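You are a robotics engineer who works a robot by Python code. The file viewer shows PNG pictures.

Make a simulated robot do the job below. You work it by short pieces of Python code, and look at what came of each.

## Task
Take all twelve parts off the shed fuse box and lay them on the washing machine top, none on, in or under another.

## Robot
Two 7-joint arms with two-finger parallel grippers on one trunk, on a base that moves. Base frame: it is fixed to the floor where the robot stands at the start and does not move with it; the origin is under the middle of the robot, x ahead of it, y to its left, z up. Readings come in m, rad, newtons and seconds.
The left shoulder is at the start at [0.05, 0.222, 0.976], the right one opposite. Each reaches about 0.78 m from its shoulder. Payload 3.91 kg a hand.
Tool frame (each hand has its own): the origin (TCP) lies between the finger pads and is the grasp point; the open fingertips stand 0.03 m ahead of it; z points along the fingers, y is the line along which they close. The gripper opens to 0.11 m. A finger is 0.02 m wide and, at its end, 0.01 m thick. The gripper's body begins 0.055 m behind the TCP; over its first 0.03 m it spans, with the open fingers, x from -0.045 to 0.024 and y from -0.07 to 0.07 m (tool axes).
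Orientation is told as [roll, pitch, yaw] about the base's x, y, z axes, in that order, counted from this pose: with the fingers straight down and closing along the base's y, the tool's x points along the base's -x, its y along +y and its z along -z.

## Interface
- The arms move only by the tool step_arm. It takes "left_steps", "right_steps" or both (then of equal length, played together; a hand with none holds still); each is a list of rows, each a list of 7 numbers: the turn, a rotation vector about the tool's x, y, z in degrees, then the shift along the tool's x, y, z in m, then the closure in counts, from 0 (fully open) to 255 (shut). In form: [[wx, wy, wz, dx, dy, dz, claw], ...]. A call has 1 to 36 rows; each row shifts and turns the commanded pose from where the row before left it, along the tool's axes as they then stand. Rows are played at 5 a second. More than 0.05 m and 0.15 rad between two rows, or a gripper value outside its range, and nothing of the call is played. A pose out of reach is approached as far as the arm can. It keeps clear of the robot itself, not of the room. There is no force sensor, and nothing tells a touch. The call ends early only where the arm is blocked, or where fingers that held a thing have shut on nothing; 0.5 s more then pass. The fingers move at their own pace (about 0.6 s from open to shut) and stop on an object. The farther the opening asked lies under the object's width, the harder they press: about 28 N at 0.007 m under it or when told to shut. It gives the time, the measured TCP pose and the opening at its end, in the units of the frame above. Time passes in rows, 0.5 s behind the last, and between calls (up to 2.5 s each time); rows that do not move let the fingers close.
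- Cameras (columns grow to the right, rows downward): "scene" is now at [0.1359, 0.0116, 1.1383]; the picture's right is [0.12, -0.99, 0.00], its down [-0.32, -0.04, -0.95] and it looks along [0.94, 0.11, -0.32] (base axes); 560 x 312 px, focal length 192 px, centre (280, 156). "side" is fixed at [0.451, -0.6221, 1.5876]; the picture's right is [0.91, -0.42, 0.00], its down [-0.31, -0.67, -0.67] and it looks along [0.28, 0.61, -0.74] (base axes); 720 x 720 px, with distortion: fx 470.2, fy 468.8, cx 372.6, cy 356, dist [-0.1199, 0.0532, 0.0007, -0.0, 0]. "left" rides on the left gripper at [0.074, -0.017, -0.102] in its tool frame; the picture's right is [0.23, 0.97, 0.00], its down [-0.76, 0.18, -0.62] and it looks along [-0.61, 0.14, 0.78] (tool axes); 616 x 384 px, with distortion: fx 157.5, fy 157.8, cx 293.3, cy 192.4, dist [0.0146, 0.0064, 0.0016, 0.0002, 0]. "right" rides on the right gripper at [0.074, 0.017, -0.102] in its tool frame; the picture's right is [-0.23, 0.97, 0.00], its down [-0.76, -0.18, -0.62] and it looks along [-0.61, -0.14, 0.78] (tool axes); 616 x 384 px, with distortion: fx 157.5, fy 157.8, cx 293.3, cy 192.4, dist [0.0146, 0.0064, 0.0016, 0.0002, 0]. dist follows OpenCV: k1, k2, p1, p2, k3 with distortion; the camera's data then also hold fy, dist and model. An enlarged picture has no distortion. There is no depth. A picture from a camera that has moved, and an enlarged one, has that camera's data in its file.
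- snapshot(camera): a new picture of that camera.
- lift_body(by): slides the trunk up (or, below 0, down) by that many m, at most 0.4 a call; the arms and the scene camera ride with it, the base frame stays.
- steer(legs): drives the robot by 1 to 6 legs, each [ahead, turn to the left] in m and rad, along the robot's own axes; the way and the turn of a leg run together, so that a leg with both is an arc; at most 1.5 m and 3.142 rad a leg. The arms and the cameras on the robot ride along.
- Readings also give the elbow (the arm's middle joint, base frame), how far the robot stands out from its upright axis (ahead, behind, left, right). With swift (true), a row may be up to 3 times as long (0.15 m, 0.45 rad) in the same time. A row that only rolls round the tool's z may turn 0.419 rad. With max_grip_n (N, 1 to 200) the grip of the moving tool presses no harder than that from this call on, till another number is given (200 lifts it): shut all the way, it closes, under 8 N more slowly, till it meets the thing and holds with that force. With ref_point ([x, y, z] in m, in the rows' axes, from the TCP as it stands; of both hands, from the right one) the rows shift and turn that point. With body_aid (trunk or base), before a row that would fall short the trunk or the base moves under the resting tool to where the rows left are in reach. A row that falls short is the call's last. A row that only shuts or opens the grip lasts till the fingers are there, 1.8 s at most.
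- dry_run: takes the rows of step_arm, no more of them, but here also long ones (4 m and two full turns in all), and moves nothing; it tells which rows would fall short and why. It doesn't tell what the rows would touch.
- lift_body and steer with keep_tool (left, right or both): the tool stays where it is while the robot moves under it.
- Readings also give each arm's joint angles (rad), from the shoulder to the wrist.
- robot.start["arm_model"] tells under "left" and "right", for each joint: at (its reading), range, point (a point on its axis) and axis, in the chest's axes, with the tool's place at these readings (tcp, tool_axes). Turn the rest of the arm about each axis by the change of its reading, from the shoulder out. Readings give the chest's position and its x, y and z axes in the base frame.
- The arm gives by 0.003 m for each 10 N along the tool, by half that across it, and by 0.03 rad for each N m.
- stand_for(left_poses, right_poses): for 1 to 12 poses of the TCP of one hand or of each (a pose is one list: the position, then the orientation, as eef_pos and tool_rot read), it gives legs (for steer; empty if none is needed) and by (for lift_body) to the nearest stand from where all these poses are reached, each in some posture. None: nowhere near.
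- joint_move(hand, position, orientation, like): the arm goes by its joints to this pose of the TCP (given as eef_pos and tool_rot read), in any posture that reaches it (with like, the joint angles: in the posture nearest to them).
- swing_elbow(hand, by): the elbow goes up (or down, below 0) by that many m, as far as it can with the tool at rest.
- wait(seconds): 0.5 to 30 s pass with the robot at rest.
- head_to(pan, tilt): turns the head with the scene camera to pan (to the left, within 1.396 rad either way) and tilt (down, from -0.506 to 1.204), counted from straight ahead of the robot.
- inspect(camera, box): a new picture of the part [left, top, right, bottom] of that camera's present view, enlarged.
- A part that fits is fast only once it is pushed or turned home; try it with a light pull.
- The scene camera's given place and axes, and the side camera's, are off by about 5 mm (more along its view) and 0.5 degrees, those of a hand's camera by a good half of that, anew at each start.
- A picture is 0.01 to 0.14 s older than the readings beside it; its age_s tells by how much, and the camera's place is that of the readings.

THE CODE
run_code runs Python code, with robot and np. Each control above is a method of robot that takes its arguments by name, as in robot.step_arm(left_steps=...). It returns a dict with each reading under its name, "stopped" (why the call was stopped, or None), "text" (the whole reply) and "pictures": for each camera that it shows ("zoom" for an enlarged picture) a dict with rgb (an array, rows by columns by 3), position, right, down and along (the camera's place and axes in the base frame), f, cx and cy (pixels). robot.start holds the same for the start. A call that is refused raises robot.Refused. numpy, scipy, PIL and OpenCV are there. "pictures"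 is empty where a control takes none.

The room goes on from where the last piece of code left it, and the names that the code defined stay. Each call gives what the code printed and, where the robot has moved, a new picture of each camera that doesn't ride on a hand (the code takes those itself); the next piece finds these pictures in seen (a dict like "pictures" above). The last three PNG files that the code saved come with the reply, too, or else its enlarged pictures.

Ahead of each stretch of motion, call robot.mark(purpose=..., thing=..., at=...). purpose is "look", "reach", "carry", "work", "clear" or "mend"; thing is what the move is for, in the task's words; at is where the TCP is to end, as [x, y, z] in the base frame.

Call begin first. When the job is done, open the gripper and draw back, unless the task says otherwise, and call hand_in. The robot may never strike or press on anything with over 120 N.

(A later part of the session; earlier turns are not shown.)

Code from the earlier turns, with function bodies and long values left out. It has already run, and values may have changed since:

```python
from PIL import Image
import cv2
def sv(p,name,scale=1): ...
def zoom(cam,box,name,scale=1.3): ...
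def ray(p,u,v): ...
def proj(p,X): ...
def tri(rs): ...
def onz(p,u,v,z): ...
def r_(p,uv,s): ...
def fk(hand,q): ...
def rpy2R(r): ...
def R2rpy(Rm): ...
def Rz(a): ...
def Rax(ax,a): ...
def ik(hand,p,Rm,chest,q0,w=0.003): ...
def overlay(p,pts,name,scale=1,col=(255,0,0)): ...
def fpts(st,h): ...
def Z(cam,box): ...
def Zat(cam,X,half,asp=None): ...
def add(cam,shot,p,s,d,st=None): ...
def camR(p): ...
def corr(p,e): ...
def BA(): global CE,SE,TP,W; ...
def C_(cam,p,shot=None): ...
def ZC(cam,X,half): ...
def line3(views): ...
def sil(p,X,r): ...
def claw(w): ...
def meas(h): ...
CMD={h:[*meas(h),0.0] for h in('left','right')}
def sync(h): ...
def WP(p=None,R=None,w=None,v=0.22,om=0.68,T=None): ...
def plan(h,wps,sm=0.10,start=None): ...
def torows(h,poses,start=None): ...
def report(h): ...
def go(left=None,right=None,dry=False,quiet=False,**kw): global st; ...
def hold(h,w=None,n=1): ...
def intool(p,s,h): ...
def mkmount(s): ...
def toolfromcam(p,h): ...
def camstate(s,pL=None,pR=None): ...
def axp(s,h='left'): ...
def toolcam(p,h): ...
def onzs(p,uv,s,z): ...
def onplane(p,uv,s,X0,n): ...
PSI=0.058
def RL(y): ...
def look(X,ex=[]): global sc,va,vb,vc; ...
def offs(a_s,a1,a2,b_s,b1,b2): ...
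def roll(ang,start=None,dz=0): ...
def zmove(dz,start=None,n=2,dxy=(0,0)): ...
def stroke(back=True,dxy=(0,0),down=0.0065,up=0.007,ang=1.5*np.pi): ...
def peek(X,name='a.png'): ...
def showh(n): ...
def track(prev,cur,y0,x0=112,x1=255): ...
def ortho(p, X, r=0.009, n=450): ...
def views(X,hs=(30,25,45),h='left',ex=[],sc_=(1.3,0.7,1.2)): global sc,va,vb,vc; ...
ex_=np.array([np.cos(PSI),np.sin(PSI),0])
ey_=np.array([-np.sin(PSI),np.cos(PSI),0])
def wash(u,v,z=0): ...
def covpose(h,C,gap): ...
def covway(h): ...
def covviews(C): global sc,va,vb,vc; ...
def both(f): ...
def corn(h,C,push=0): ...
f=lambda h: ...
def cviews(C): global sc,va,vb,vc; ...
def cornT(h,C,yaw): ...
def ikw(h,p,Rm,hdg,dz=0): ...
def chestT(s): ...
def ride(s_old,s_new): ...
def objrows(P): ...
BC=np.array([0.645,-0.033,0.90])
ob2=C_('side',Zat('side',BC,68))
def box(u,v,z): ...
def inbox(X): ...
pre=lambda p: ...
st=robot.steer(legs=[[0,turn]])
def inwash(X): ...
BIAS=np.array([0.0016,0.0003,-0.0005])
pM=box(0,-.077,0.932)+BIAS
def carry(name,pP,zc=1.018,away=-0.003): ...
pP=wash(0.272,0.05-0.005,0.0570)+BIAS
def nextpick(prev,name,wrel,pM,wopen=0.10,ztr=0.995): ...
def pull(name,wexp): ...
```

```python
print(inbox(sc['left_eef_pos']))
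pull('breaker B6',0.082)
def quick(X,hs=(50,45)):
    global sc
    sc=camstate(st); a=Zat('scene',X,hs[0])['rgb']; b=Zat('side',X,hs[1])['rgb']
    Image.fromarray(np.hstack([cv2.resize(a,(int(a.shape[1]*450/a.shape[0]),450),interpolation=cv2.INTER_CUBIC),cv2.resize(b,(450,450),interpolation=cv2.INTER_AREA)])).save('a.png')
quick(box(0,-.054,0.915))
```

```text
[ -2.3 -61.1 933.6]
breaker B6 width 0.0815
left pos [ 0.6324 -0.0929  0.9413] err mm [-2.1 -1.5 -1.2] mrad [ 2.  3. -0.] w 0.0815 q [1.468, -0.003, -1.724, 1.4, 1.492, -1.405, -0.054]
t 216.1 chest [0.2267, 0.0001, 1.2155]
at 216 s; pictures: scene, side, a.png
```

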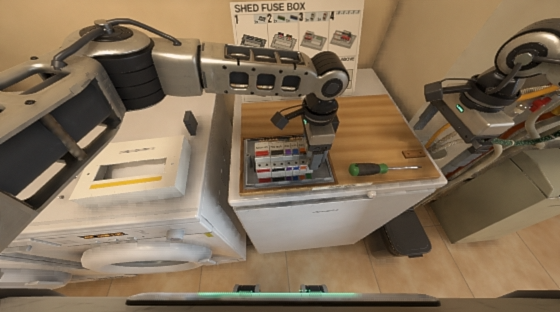

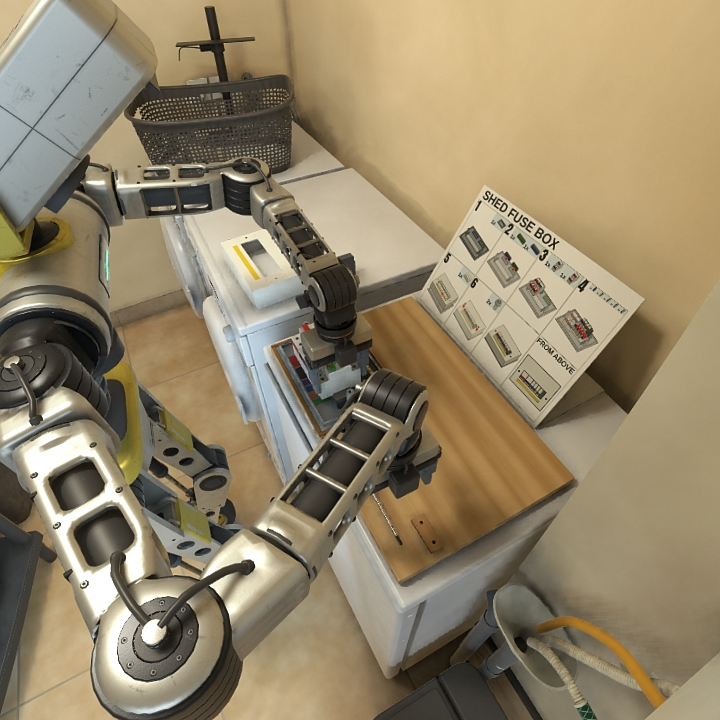

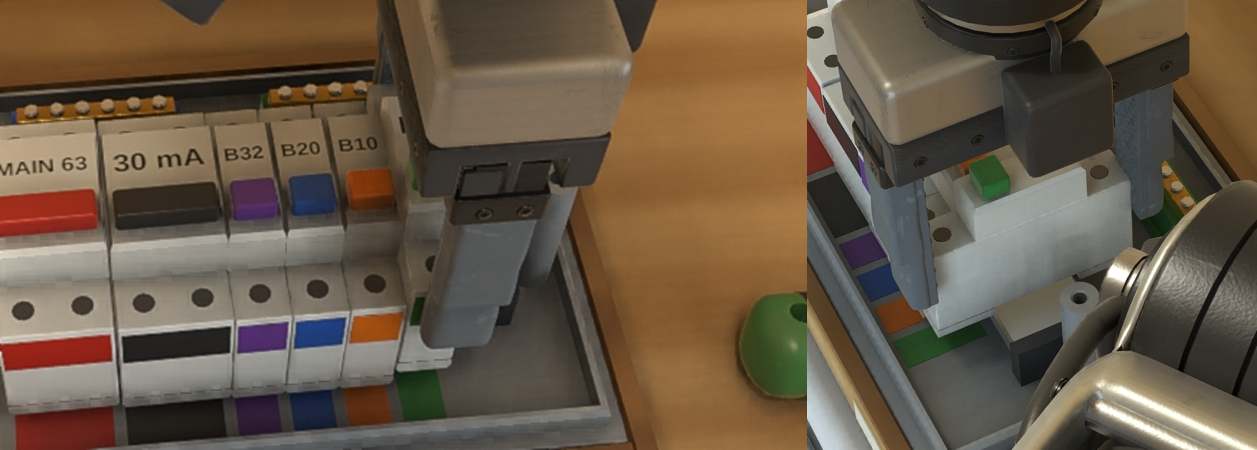

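```python
BIAS=np.array([0.0022,0.0010,-0.0005])
carry('breaker B6',wash(0.272,0.086-0.005,0.0578)+BIAS)
sv(Zat('side',wash(0.272,0.086,0.02),35),'b.png',0.7); assert st['left_width']>0.078
nextpick('breaker B6','breaker B10',0.098,box(0,-.036-.0045,0.933)+BIAS)
sc=camstate(st); e=inbox(sc['left_eef_pos']); print(e); assert -46<e[1]<-38.5
pull('breaker B10',0.082); quick(box(0,-.036,0.915))
```

```text
left pos [0.7852 0.2921 0.9102] err mm [-0.5 -0.9  1.4] mrad [10.  6. -3.] w 0.0815 q [1.41, 0.728, -1.696, 1.129, 1.55, -1.312, -1.061]
t 220.4 chest [0.2268, 0.0005, 1.2149]
left pos [ 0.6331 -0.075   0.9332] err mm [-1.  -2.3  0.7] mrad [ 4.  3. -1.] w 0.0984 q [1.463, 0.054, -1.742, 1.452, 1.48, -1.389, -0.056]
t 225.0 chest [0.2262, 0.0005, 1.2123]
[  0.1 -41.5 932.5]
breaker B10 width 0.0813
left pos [ 0.6329 -0.0745  0.9436] err mm [-1.2 -1.8  1.1] mrad [ 4.  5. -2.] w 0.0813 q [1.478, 0.054, -1.724, 1.461, 1.496, -1.408, -0.052]
t 227.4 chest [0.2262, 0.0006, 1.2123]
at 227 s; pictures: scene, side, b.png, a.png
```

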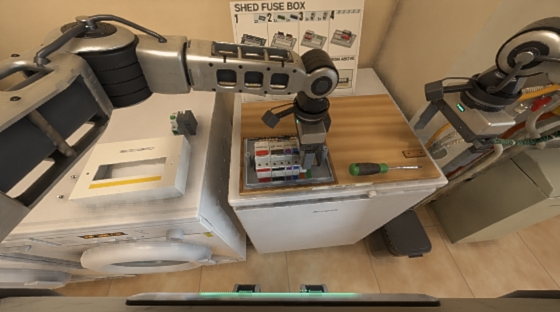

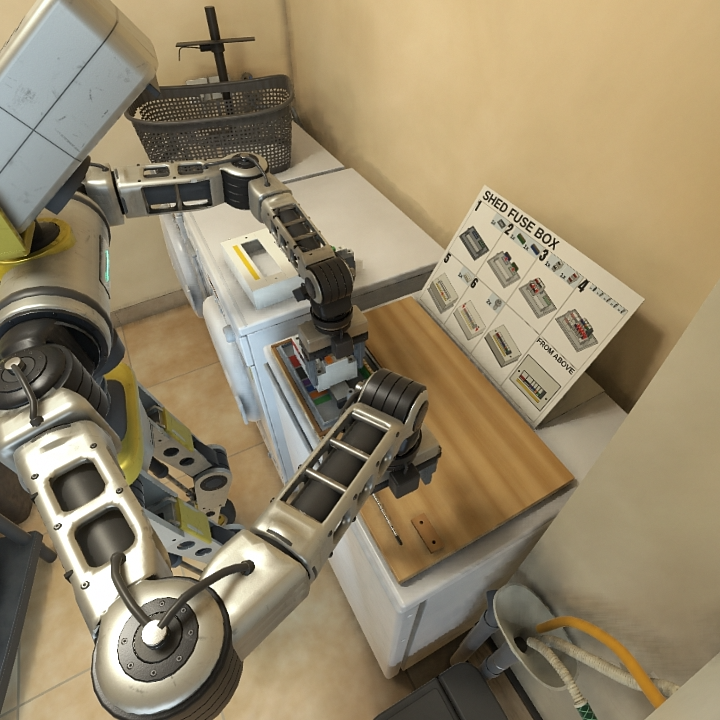

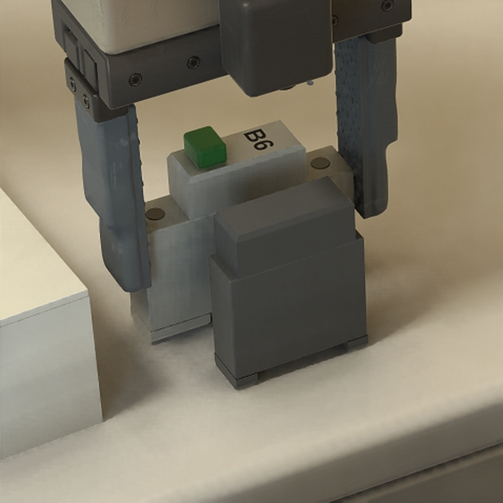

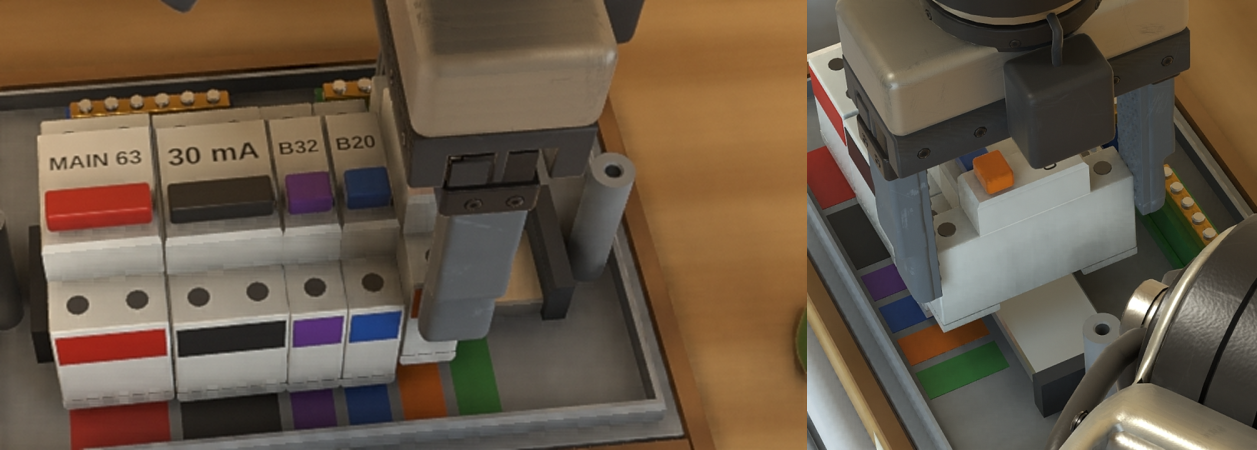

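```python
def cyc(cur,vw,nxt,vb_,off=-0.0045,curoff=-0.005):
    carry(cur,wash(0.272,vw+curoff,0.0572)+BIAS)
    sv(Zat('side',wash(0.272,vw,0.02),40),'b.png',0.6); assert st['left_width']>0.078
    nextpick(cur,nxt,0.099,box(0,vb_+off,0.933)+BIAS,wopen=0.099)
    e=inbox(camstate(st)['left_eef_pos']); print(e); assert -5.5<e[1]-(vb_+off)*1000<2.2
    pull(nxt,0.082); quick(box(0,vb_,0.915))
cyc('breaker B10',0.122,'breaker B20',-0.018)
```

```text
left pos [0.7825 0.327  0.9087] err mm [-1.2 -2.   0.5] mrad [ 4.  7. -3.] w 0.0813 q [1.384, 0.777, -1.658, 1.087, 1.548, -1.319, -1.155]
t 231.7 chest [0.2271, -0.0005, 1.2164]
left pos [ 0.6321 -0.058   0.9328] err mm [-1.  -3.2  0.3] mrad [ 4.  7. -3.] w 0.0992 q [1.442, 0.11, -1.728, 1.51, 1.452, -1.4, -0.054]
t 236.3 chest [0.2262, 0.0004, 1.2182]
[ -0.5 -24.8 933.3]
breaker B20 width 0.0813
left pos [ 0.6325 -0.0563  0.9425] err mm [-0.6 -1.5 -0. ] mrad [ 4.  5. -3.] w 0.0813 q [1.456, 0.115, -1.714, 1.518, 1.464, -1.415, -0.052]
t 238.6 chest [0.2262, 0.0004, 1.2182]
at 239 s; pictures: scene, side, b.png, a.png
```

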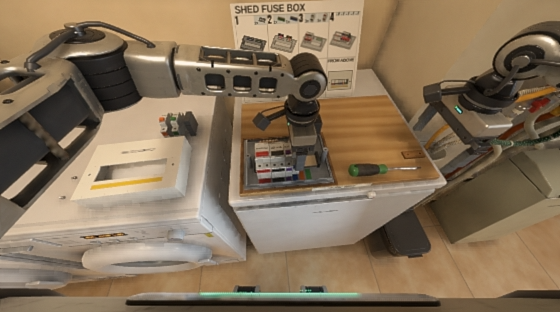

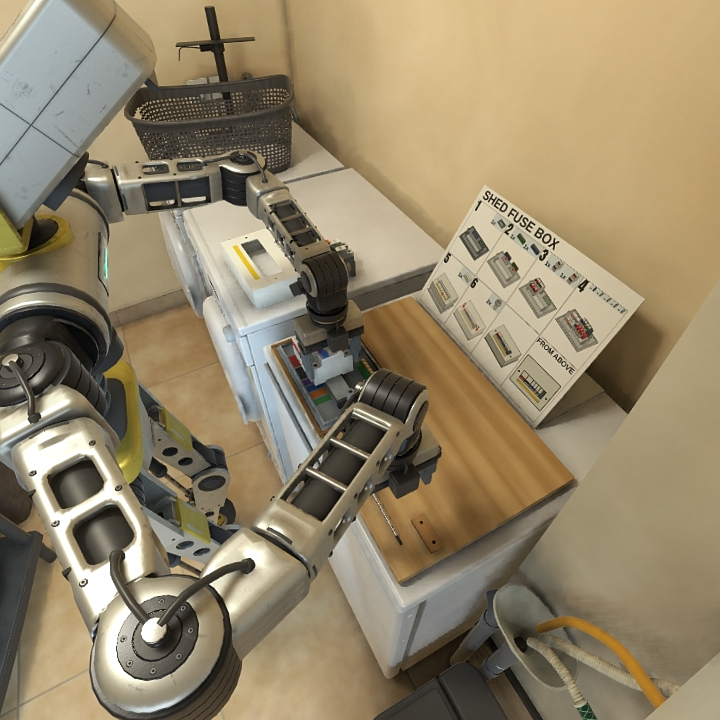

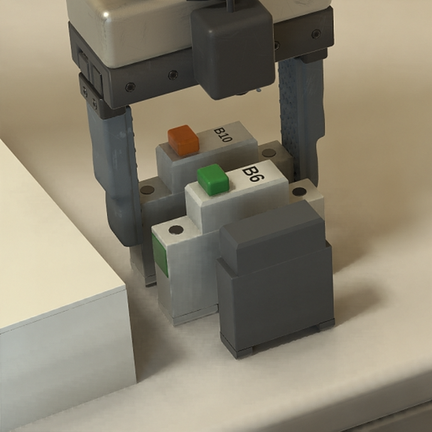

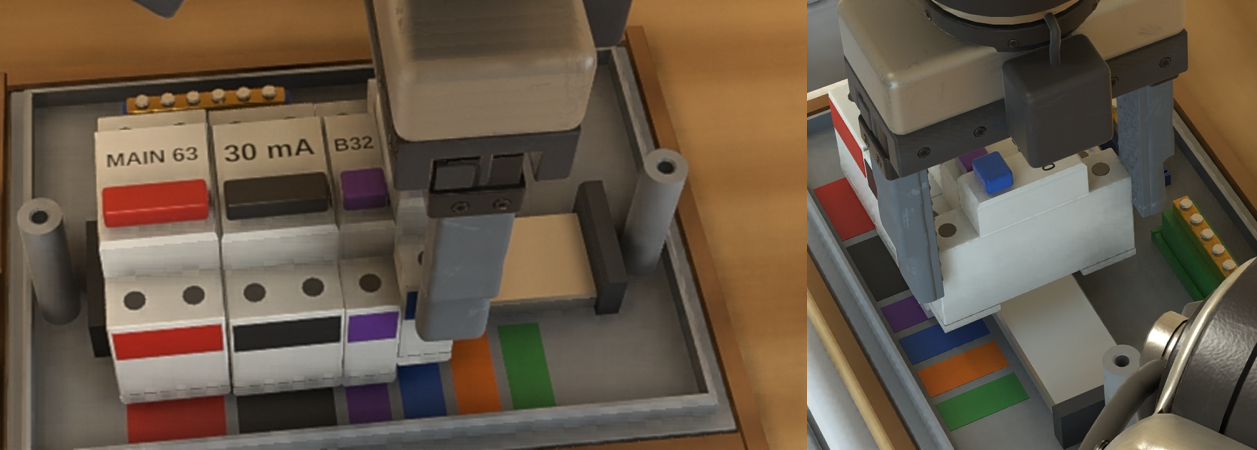

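```python
cyc('breaker B20',0.158,'breaker B32',0.0)
```

```text
left pos [0.7804 0.3615 0.9114] err mm [-1.2 -3.4  3.2] mrad [ 4.  5. -3.] w 0.0813 q [1.367, 0.822, -1.63, 1.044, 1.55, -1.323, -1.244]
t 243.2 chest [0.2267, 0.0009, 1.2168]
left pos [ 0.6303 -0.0391  0.9315] err mm [-1.7 -2.3 -1. ] mrad [ 4.  7. -3.] w 0.0993 q [1.442, 0.171, -1.724, 1.573, 1.442, -1.401, -0.052]
t 247.9 chest [0.2267, 0.0009, 1.2163]
[ -0.3  -7.3 932.9]
breaker B32 width 0.0811
left pos [ 0.6304 -0.0402  0.9442] err mm [-1.6 -3.4  1.7] mrad [ 4.  7. -3.] w 0.0811 q [1.457, 0.176, -1.709, 1.587, 1.456, -1.421, -0.047]
t 250.6 chest [0.2267, 0.0009, 1.2163]
at 251 s; pictures: scene, side, b.png, a.png
```

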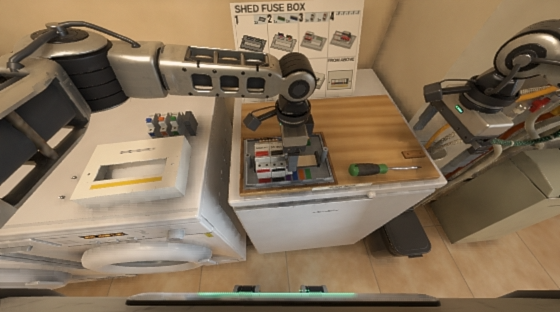

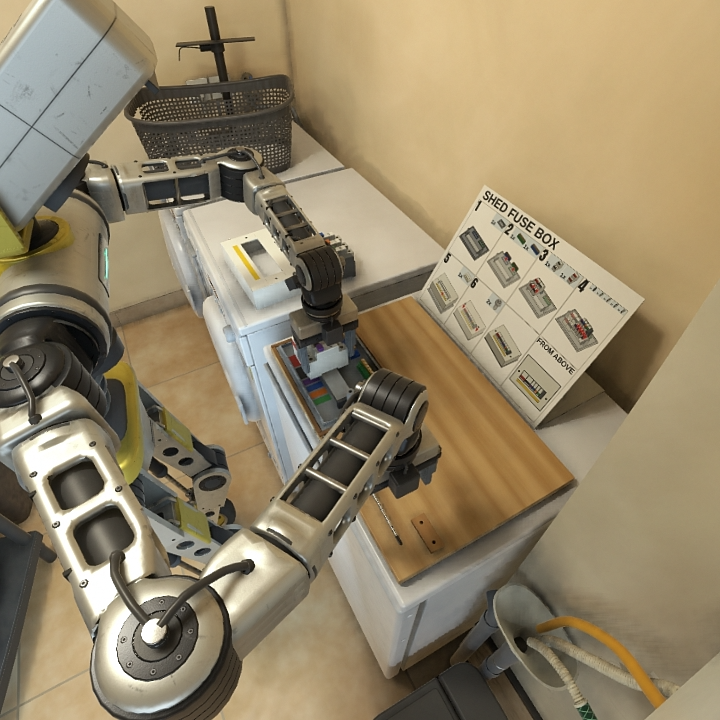

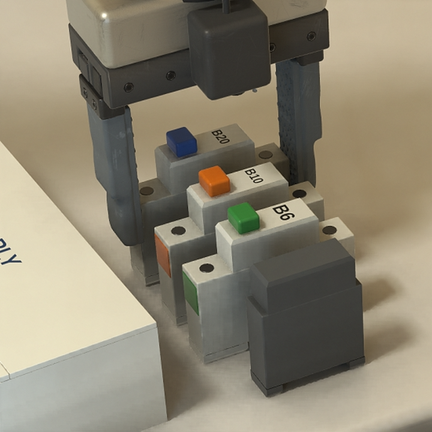

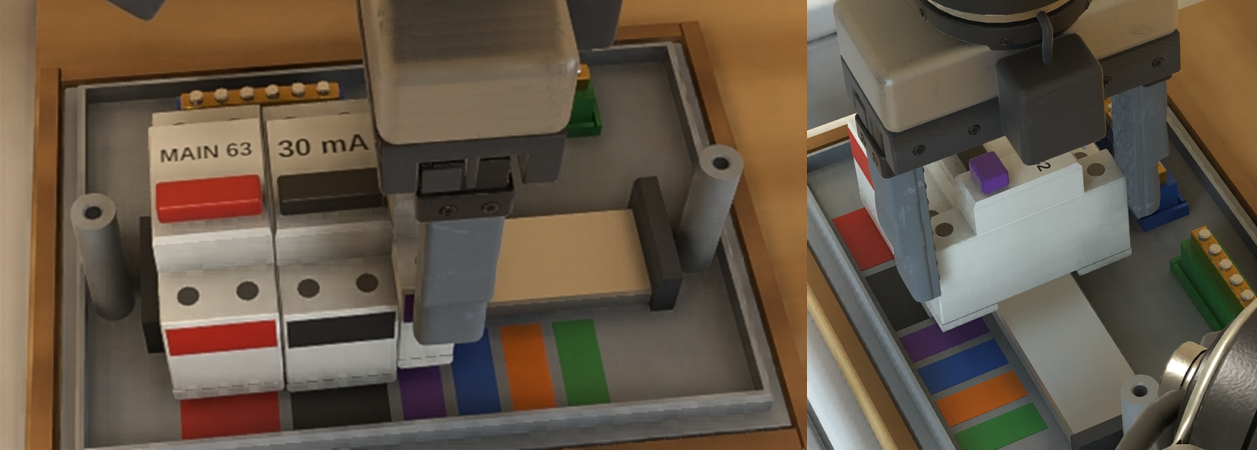

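```python
cyc('breaker B32',0.194,'30 mA RCD',0.027,off=0.0015)
```

```text
left pos [0.7787 0.397  0.91  ] err mm [-0.8 -3.8  1.8] mrad [ 4.  7. -3.] w 0.0811 q [1.37, 0.853, -1.642, 0.972, 1.581, -1.314, -1.351]
t 255.3 chest [0.2268, 0.0009, 1.217]
left pos [ 0.6291 -0.0048  0.9332] err mm [-1.  -0.9  0.7] mrad [ 4.  5. -3.] w 0.0993 q [1.424, 0.29, -1.703, 1.679, 1.41, -1.419, -0.063]
t 260.1 chest [0.2266, 0.0009, 1.2164]
[ -0.5  28.4 933.7]
30 mA RCD width 0.0815
left pos [ 0.6288 -0.0054  0.9439] err mm [-1.3 -1.5  1.4] mrad [ 4.  7. -3.] w 0.0815 q [1.44, 0.291, -1.689, 1.689, 1.428, -1.438, -0.058]
t 262.3 chest [0.2268, 0.0009, 1.2164]
at 262 s; pictures: scene, side, b.png, a.png
```

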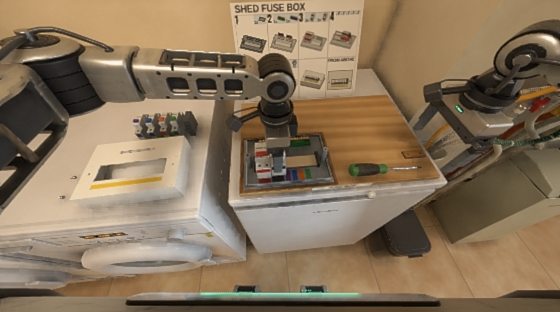

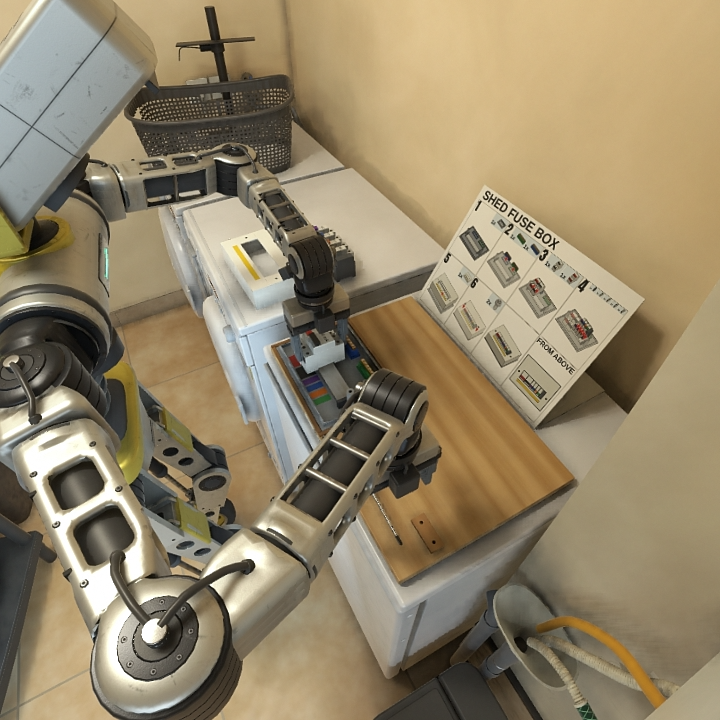

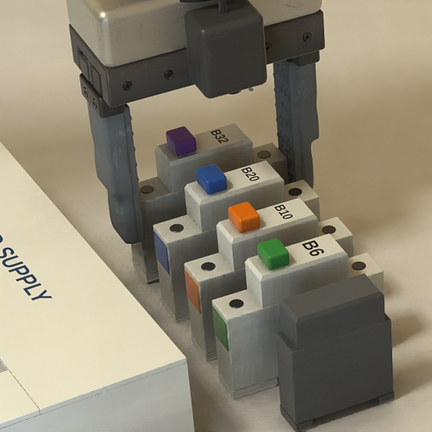

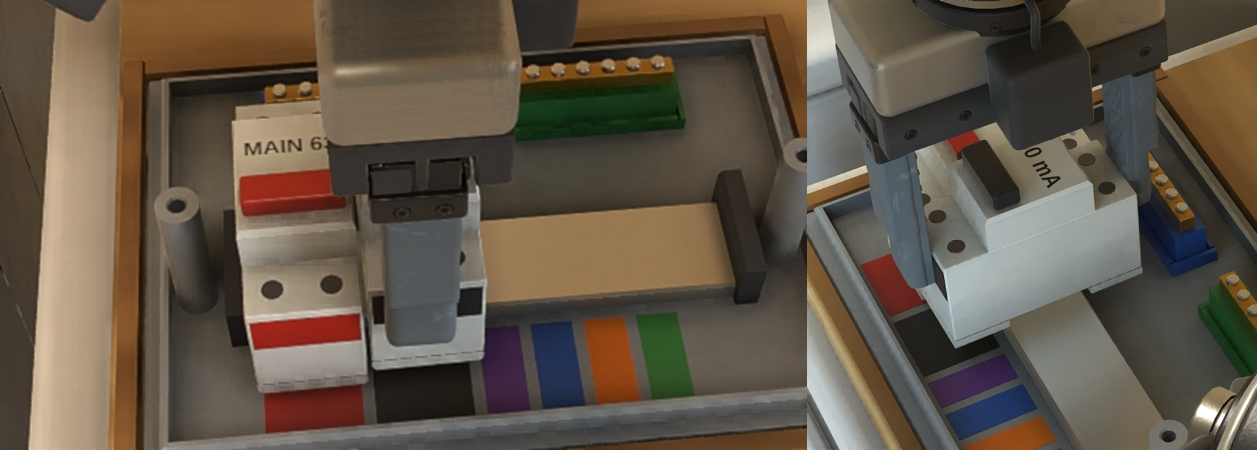

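```python
cyc('30 mA RCD',0.241,'main switch',0.063,off=0.001,curoff=0.002)
```

```text
left pos [0.7753 0.4517 0.9098] err mm [-1.1 -3.1  1.6] mrad [ 4.  7. -3.] w 0.0815 q [1.33, 0.867, -1.581, 0.805, 1.588, -1.325, -1.536]
t 266.8 chest [0.2272, 0.0012, 1.2193]
left pos [0.6258 0.0299 0.933 ] err mm [-2.2 -1.7  0.5] mrad [ 4.  7. -3.] w 0.0998 q [1.431, 0.407, -1.712, 1.775, 1.403, -1.412, -0.082]
t 271.6 chest [0.2259, -0.0002, 1.2156]
[ -1.4  62.1 933.8]
main switch width 0.0813
left pos [0.6254 0.0294 0.9424] err mm [-2.6 -2.2 -0.1] mrad [ 4.  5. -3.] w 0.0813 q [1.447, 0.41, -1.696, 1.785, 1.421, -1.431, -0.08]
t 273.9 chest [0.226, -0.0002, 1.2155]
at 274 s; pictures: scene, side, b.png, a.png
```

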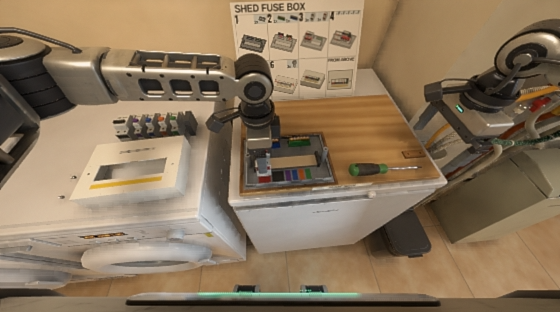

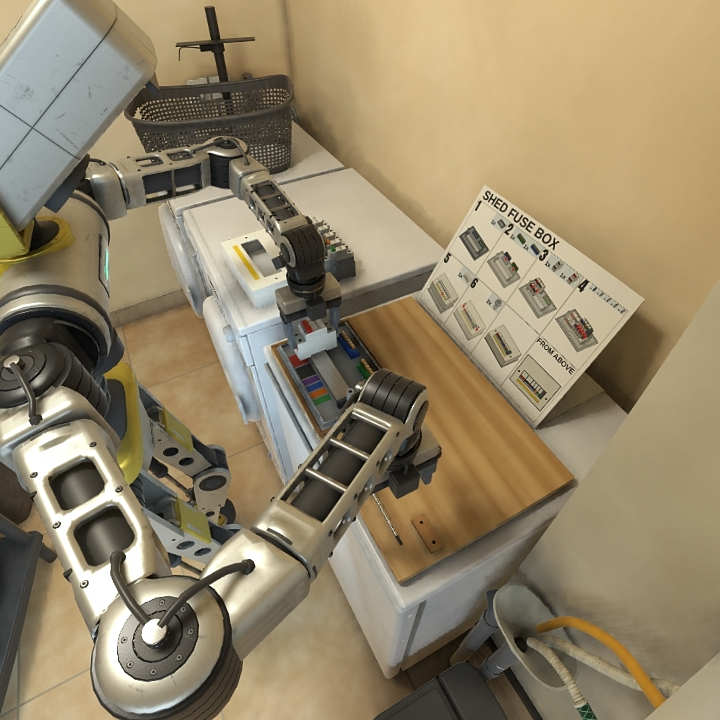

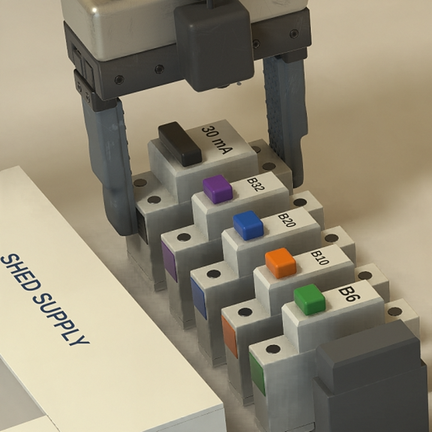

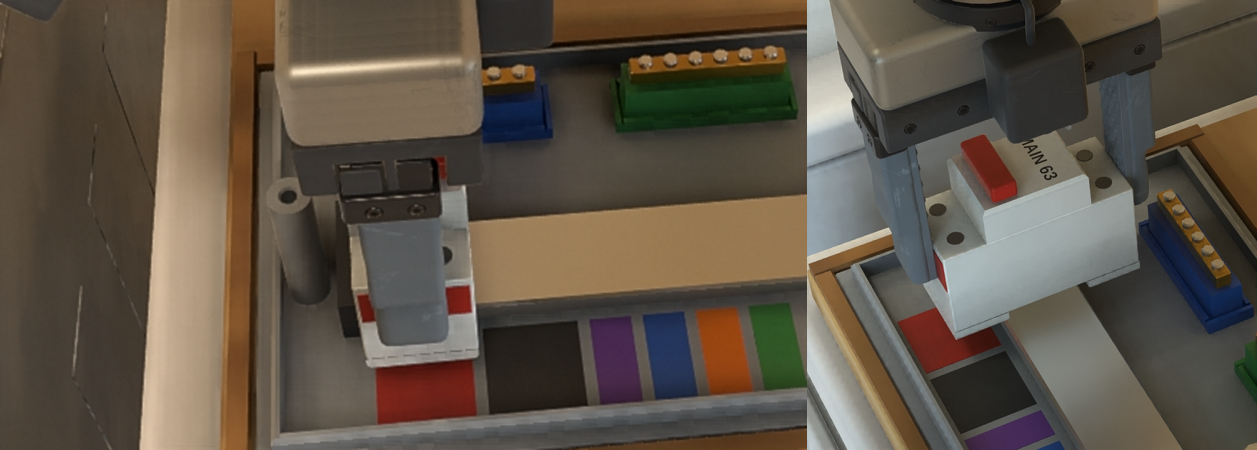

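```python
pP=wash(0.270,0.298,0.0578)+BIAS
go(dry=True,left=plan('left',[WP(CMD['left'][0]+[0,0,.07]),WP(pP+[0,0,.1]),WP(pP)]))
carry('main switch',pP,zc=1.014); assert st['left_width']>0.078
sv(Zat('side',wash(0.272,0.29,0.02),40),'c.png',0.6)
g1=C_('side',Zat('side',box(.065,-.03,.885),35)); g2=C_('scene',Zat('scene',box(.065,0,.885),40),1); sv(g1,'a.png',1.4); sv(g2,'b.png',2)
for uv,v in(((992,858),-.077),((1053,828),-.077),((988,903),-.0795),((990,925),-.0795)): print(inbox(onplane(ob2,uv,1.8,box(0,v,0),ey_)))
```

```text
17 rows every row is in reach
left pos [0.7708 0.508  0.9122] err mm [-0.4 -1.6  3.4] mrad [ 4.  5. -3.] w 0.0813 q [1.339, 0.827, -1.576, 0.539, 1.637, -1.346, -1.768]
t 278.6 chest [0.226, -0.0001, 1.2151]
[ 57.1 -77.  890.6]
[ 71.1 -77.  892. ]
[ 54.8 -79.5 880.2]
[ 55.3 -79.5 872.7]
at 279 s; pictures: scene, side, c.png, a.png, b.png
```

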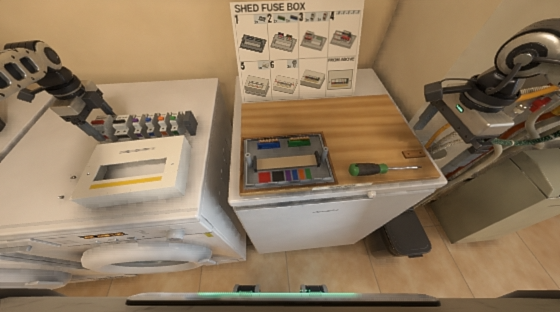

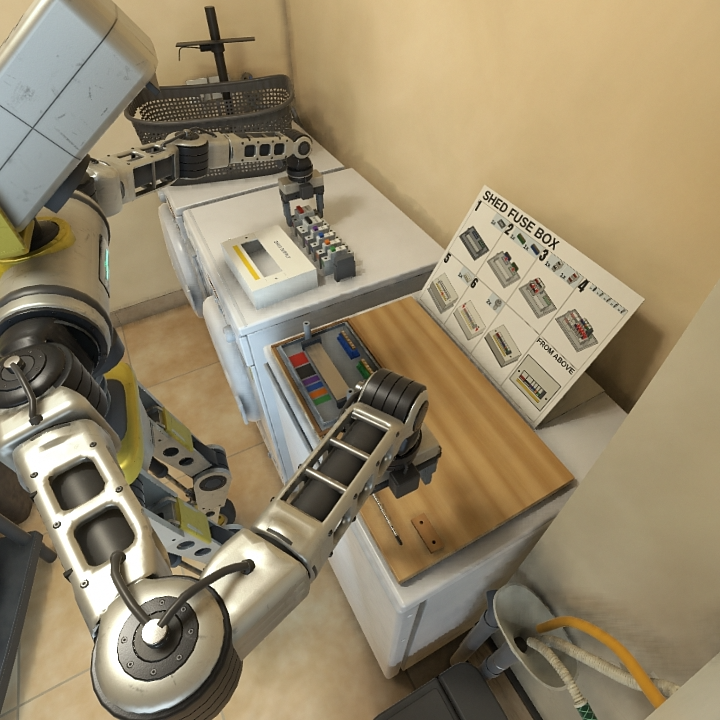

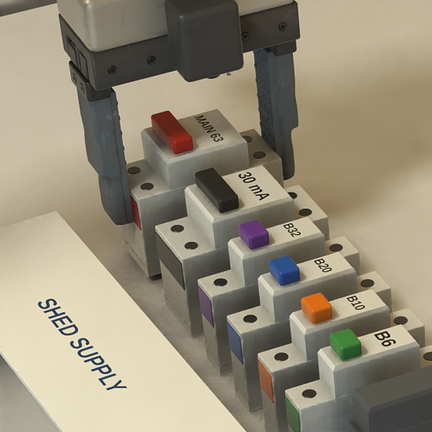

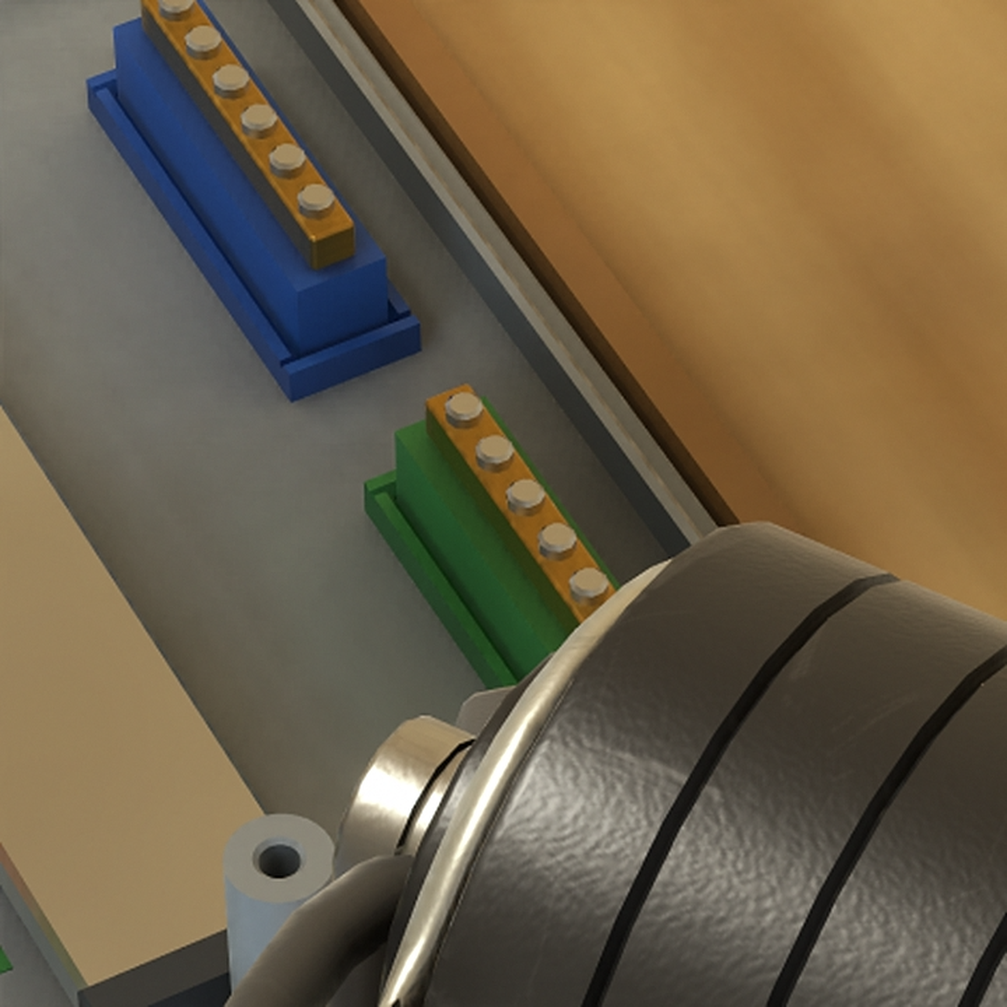

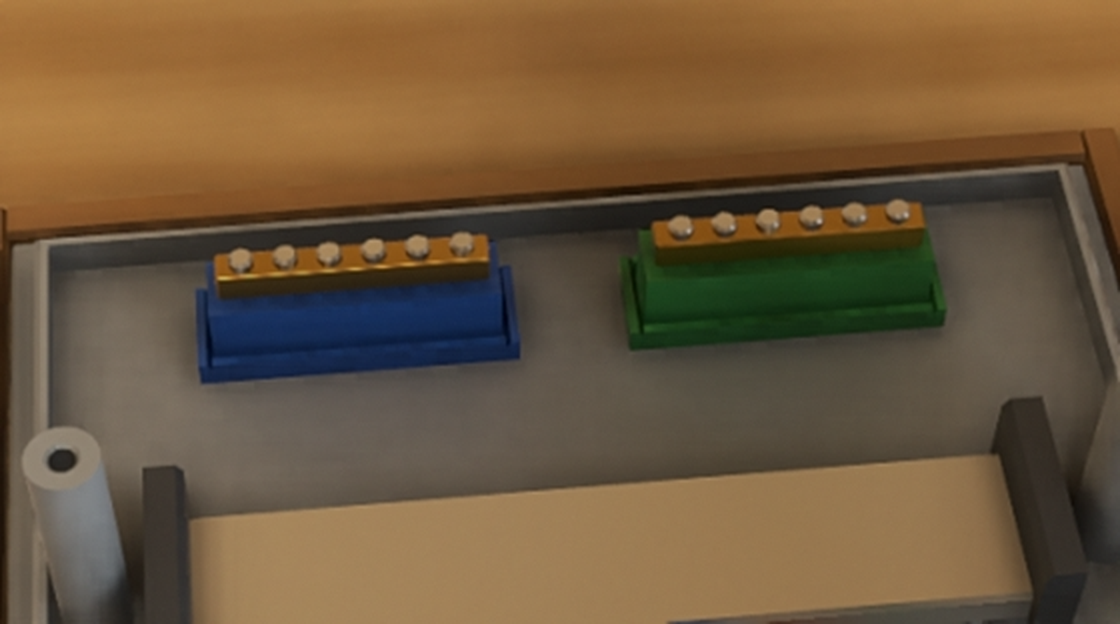

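```python
nextpick('main switch','blue terminal bar',0.099,box(.0653,.046,0.9097)+BIAS,wopen=0.026,ztr=0.985)
views(box(.0653,.045,0.888),hs=(30,25,60)); print(inbox(sc['left_eef_pos']))
```

```text
left pos [0.6912 0.0146 0.9103] err mm [-3.1 -2.8  1.1] mrad [ 9.  5. -2.] w 0.026 q [1.384, 0.278, -1.698, 1.422, 1.414, -1.381, -0.302]
t 283.7 chest [0.2265, 0.0009, 1.2168]
[ 62.9  44.4 911.4]
at 284 s; pictures: scene, side, a.png, b.png, c.png
```

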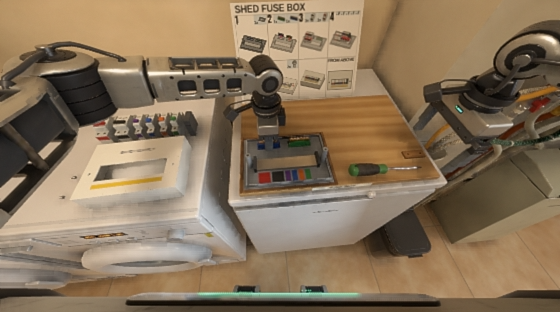

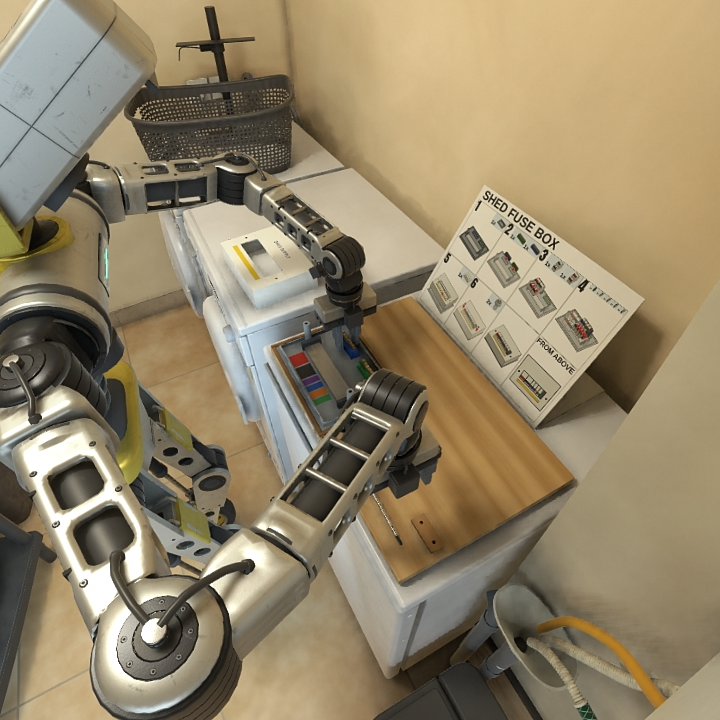

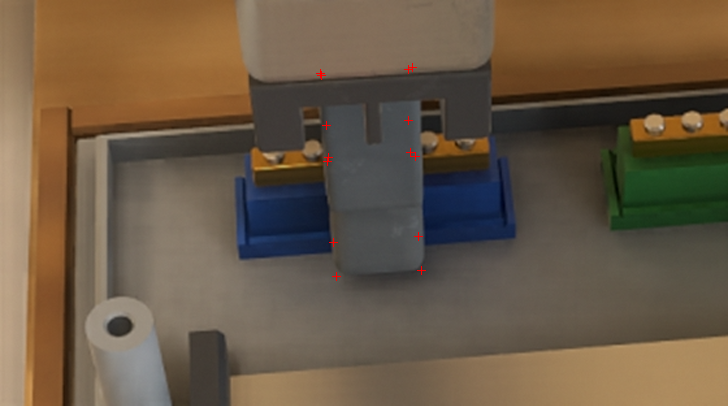

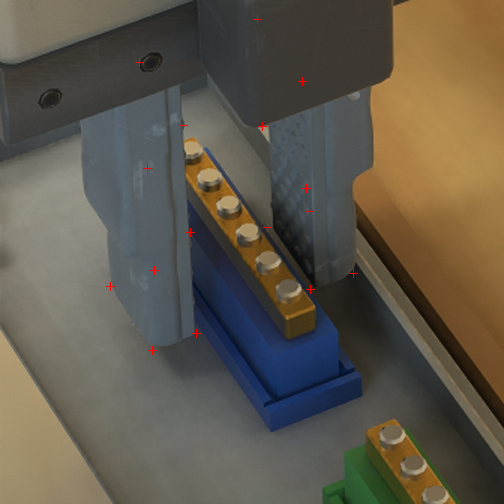

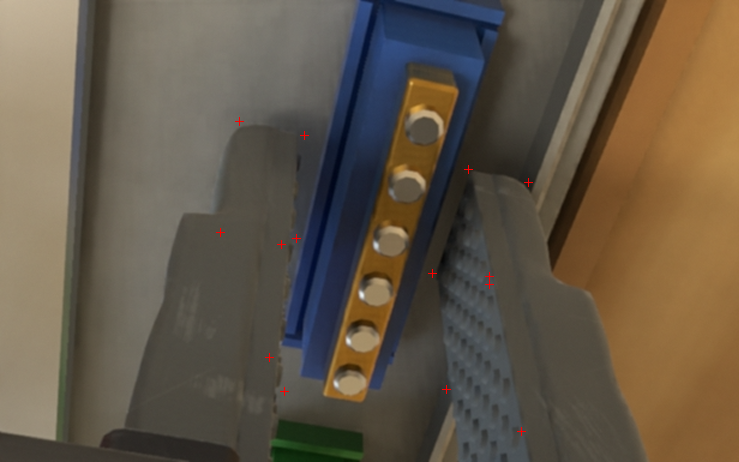

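```python
p,Rm,c=CMD['left']; p=p+ex_*0.002-[0,0,0.001]
go(left=[(p,Rm,claw(0.022)),(p,Rm,255.)]); assert abs(st['left_width']-0.014)<0.003
robot.mark(purpose='work',thing='blue terminal bar',at=(p+[0,0,.01]).tolist())
go(left=plan('left',[WP(p+[0,0,.010],v=0.015)]))
quick(box(.05,.03,0.888),hs=(45,35))
```

```text
left pos [0.6937 0.015  0.9108] err mm [-2.6 -2.5  2.6] mrad [ 8.  6. -4.] w 0.0128 q [1.384, 0.272, -1.696, 1.41, 1.414, -1.381, -0.309]
t 284.3 chest [0.226, 0.001, 1.2168]
left pos [0.6942 0.0149 0.9153] err mm [-2.1 -2.6 -2.9] mrad [17. -4. -4.] w 0.0128 q [1.396, 0.274, -1.691, 1.421, 1.414, -1.395, -0.302]
t 285.5 chest [0.2269, 0.0008, 1.2167]
at 286 s; pictures: scene, side, a.png
```

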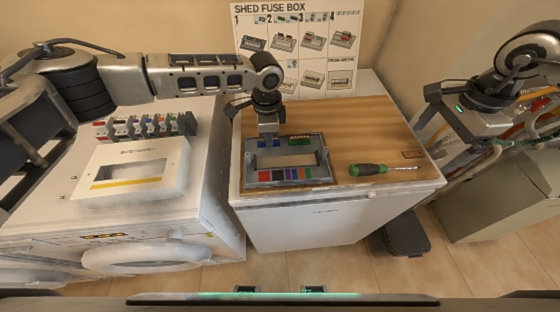

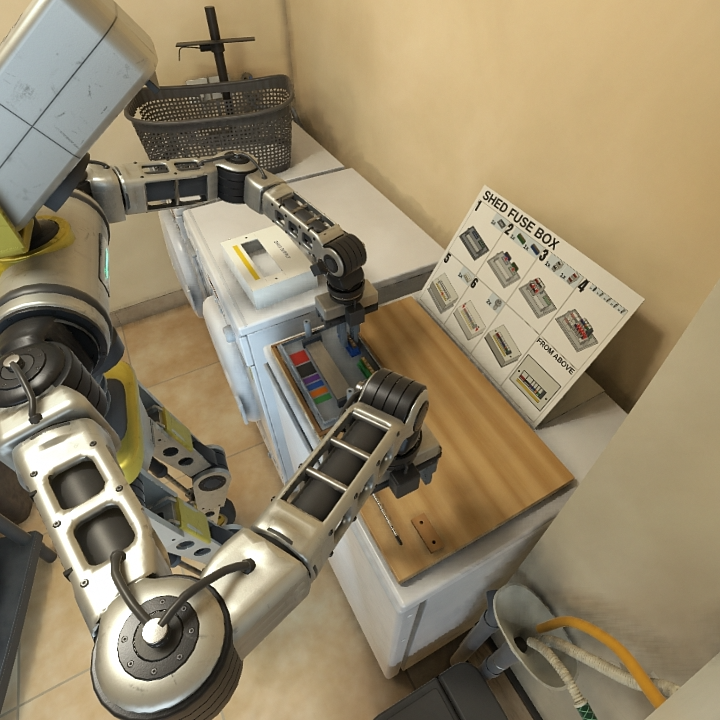

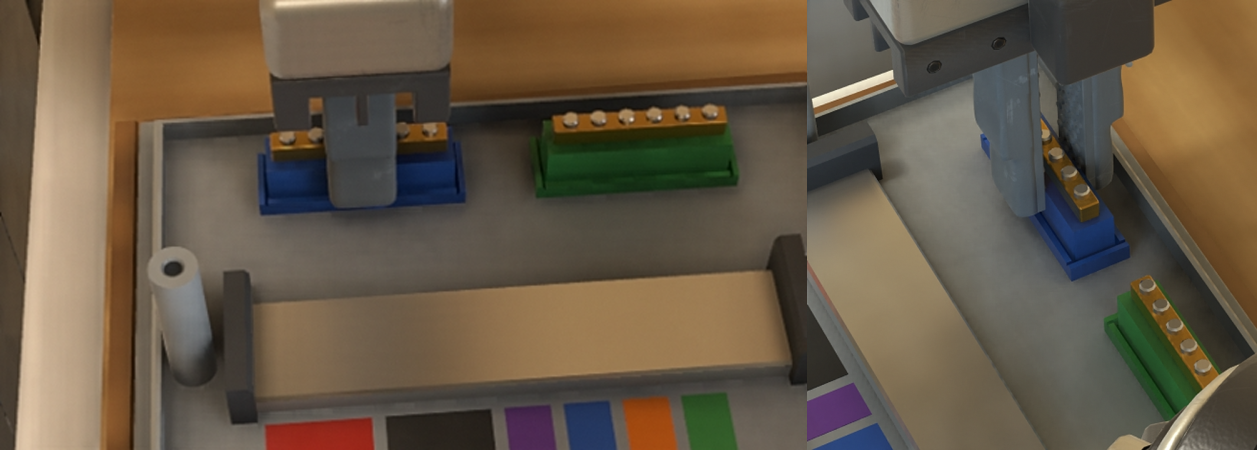

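```python
ob3=C_('side',Zat('side',BC,68)); Image.fromarray(np.hstack([ob2['rgb'],ob3['rgb']])).save('a.png')
ob4=C_('scene',Zat('scene',BC,62),1); overlay(ob4,[box(0,.1,.925),box(0,-.1,.925),box(.0653,.0673,.898),box(.0653,-.0675,.898)],'b.png',2.5)
```

```text
at 286 s; pictures: a.png, b.png
```

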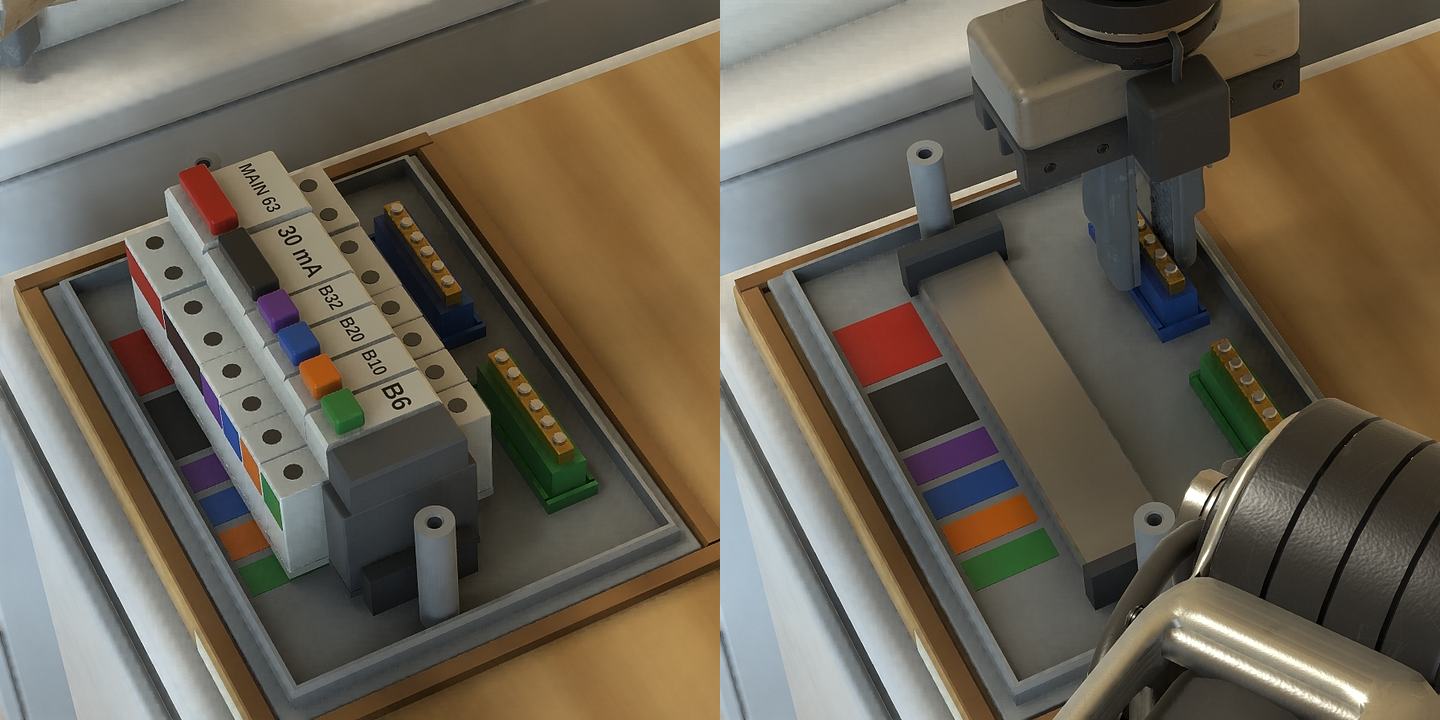

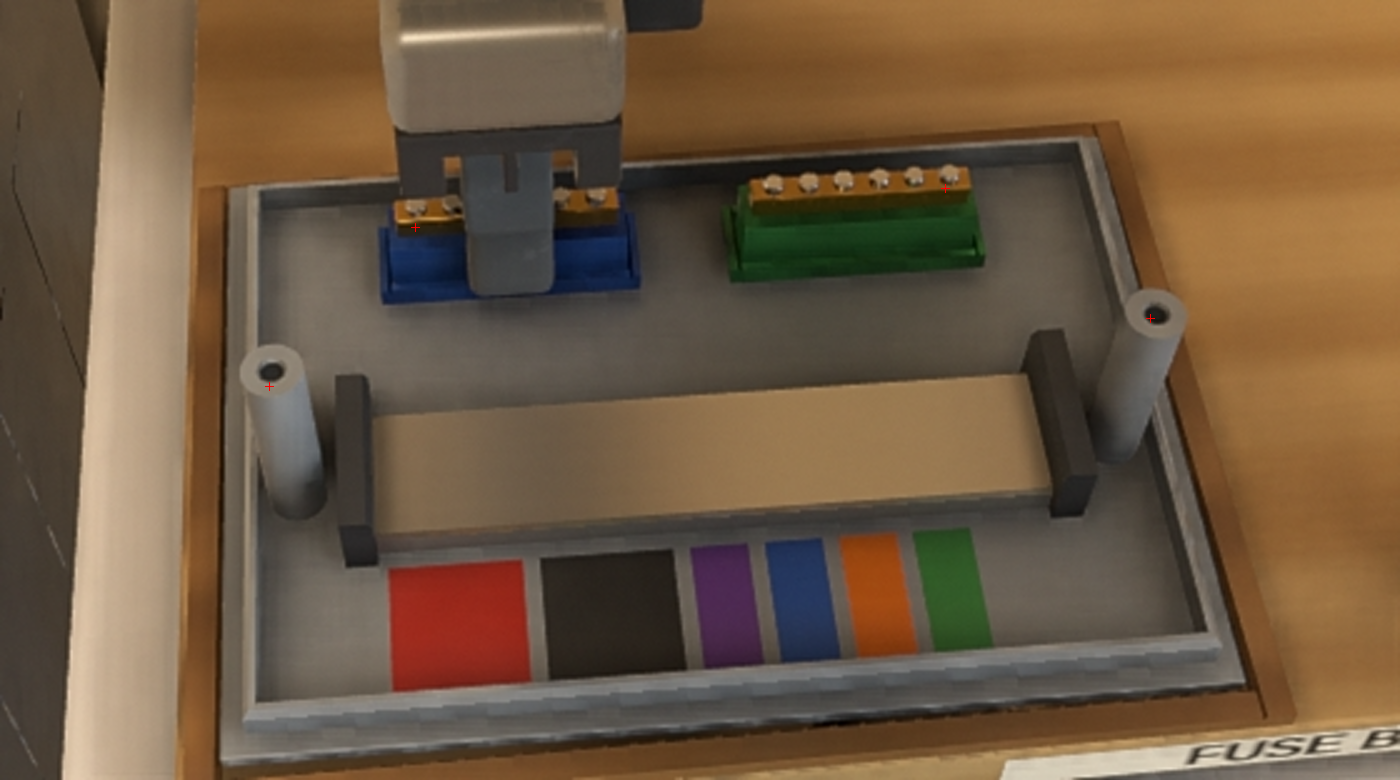

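```python
Rh=Rz(PSI+0.2)@Rax([0,1,0],-0.85)@rpy2R([0,0,-np.pi/2])
def holdp(z): return box(0.008,-0.003,z)-Rh@[0,-0.0095,0.028]
pB=CMD['left'][0]-[0,0,0.0095]-ex_*0.0007
pl=plan('left',[WP(pB,v=0.015)])
pr=plan('right',[WP(holdp(0.975)+[-0.05,-0.10,0],Rh,0.0),WP(holdp(0.94)+[-0.03,-0.01,0],v=0.15),WP(holdp(0.887),v=0.08)])
go(left=pl,right=pr,dry=True)
robot.mark(purpose='mend',thing='fuse box base',at=holdp(0.88).tolist())
go(left=pl,right=pr)
ob3=C_('side',Zat('side',BC,68)); Image.fromarray(np.hstack([ob2['rgb'],ob3['rgb']])).save('a.png')
ob4=C_('scene',Zat('scene',BC,75),1); overlay(ob4,[box(0,.1,.925),box(0,-.1,.925),box(.0653,.0673,.898),box(.0653,-.0675,.898)],'b.png',2)
vr=C_('right',Zat('right',box(.02,0,.88),110)); overlay(vr,[box(a,b,0.8797) for a in(-.0175,.0175) for b in(-.081,0)],'c.png',1.5)
```

```text
16 rows right hand would fall short: row 6, 7, 8 (row 6: joint 4 at its end (1 is at the shoulder); short by 0.018 m and 0.07 rad; another posture of the arm reaches the last pose; with body_aid the robot looks for a place from which the rows are in reach)
left pos [0.6941 0.0164 0.9106] err mm [-1.5 -1.1  1.9] mrad [ 9.  9. -3.] w 0.0128 q [1.384, 0.276, -1.689, 1.41, 1.417, -1.388, -0.314]
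right pos [ 0.5785 -0.209   0.9988] err mm [ -44.9 -169.4   86.2] mrad [-43. 268. -64.] w 0.0255 q [1.517, 1.203, -1.794, 2.515, -2.351, 1.183, -0.318]
t 287.1 chest [0.2256, 0.0003, 1.2158]
at 287 s; pictures: scene, side, a.png, b.png, c.png
```

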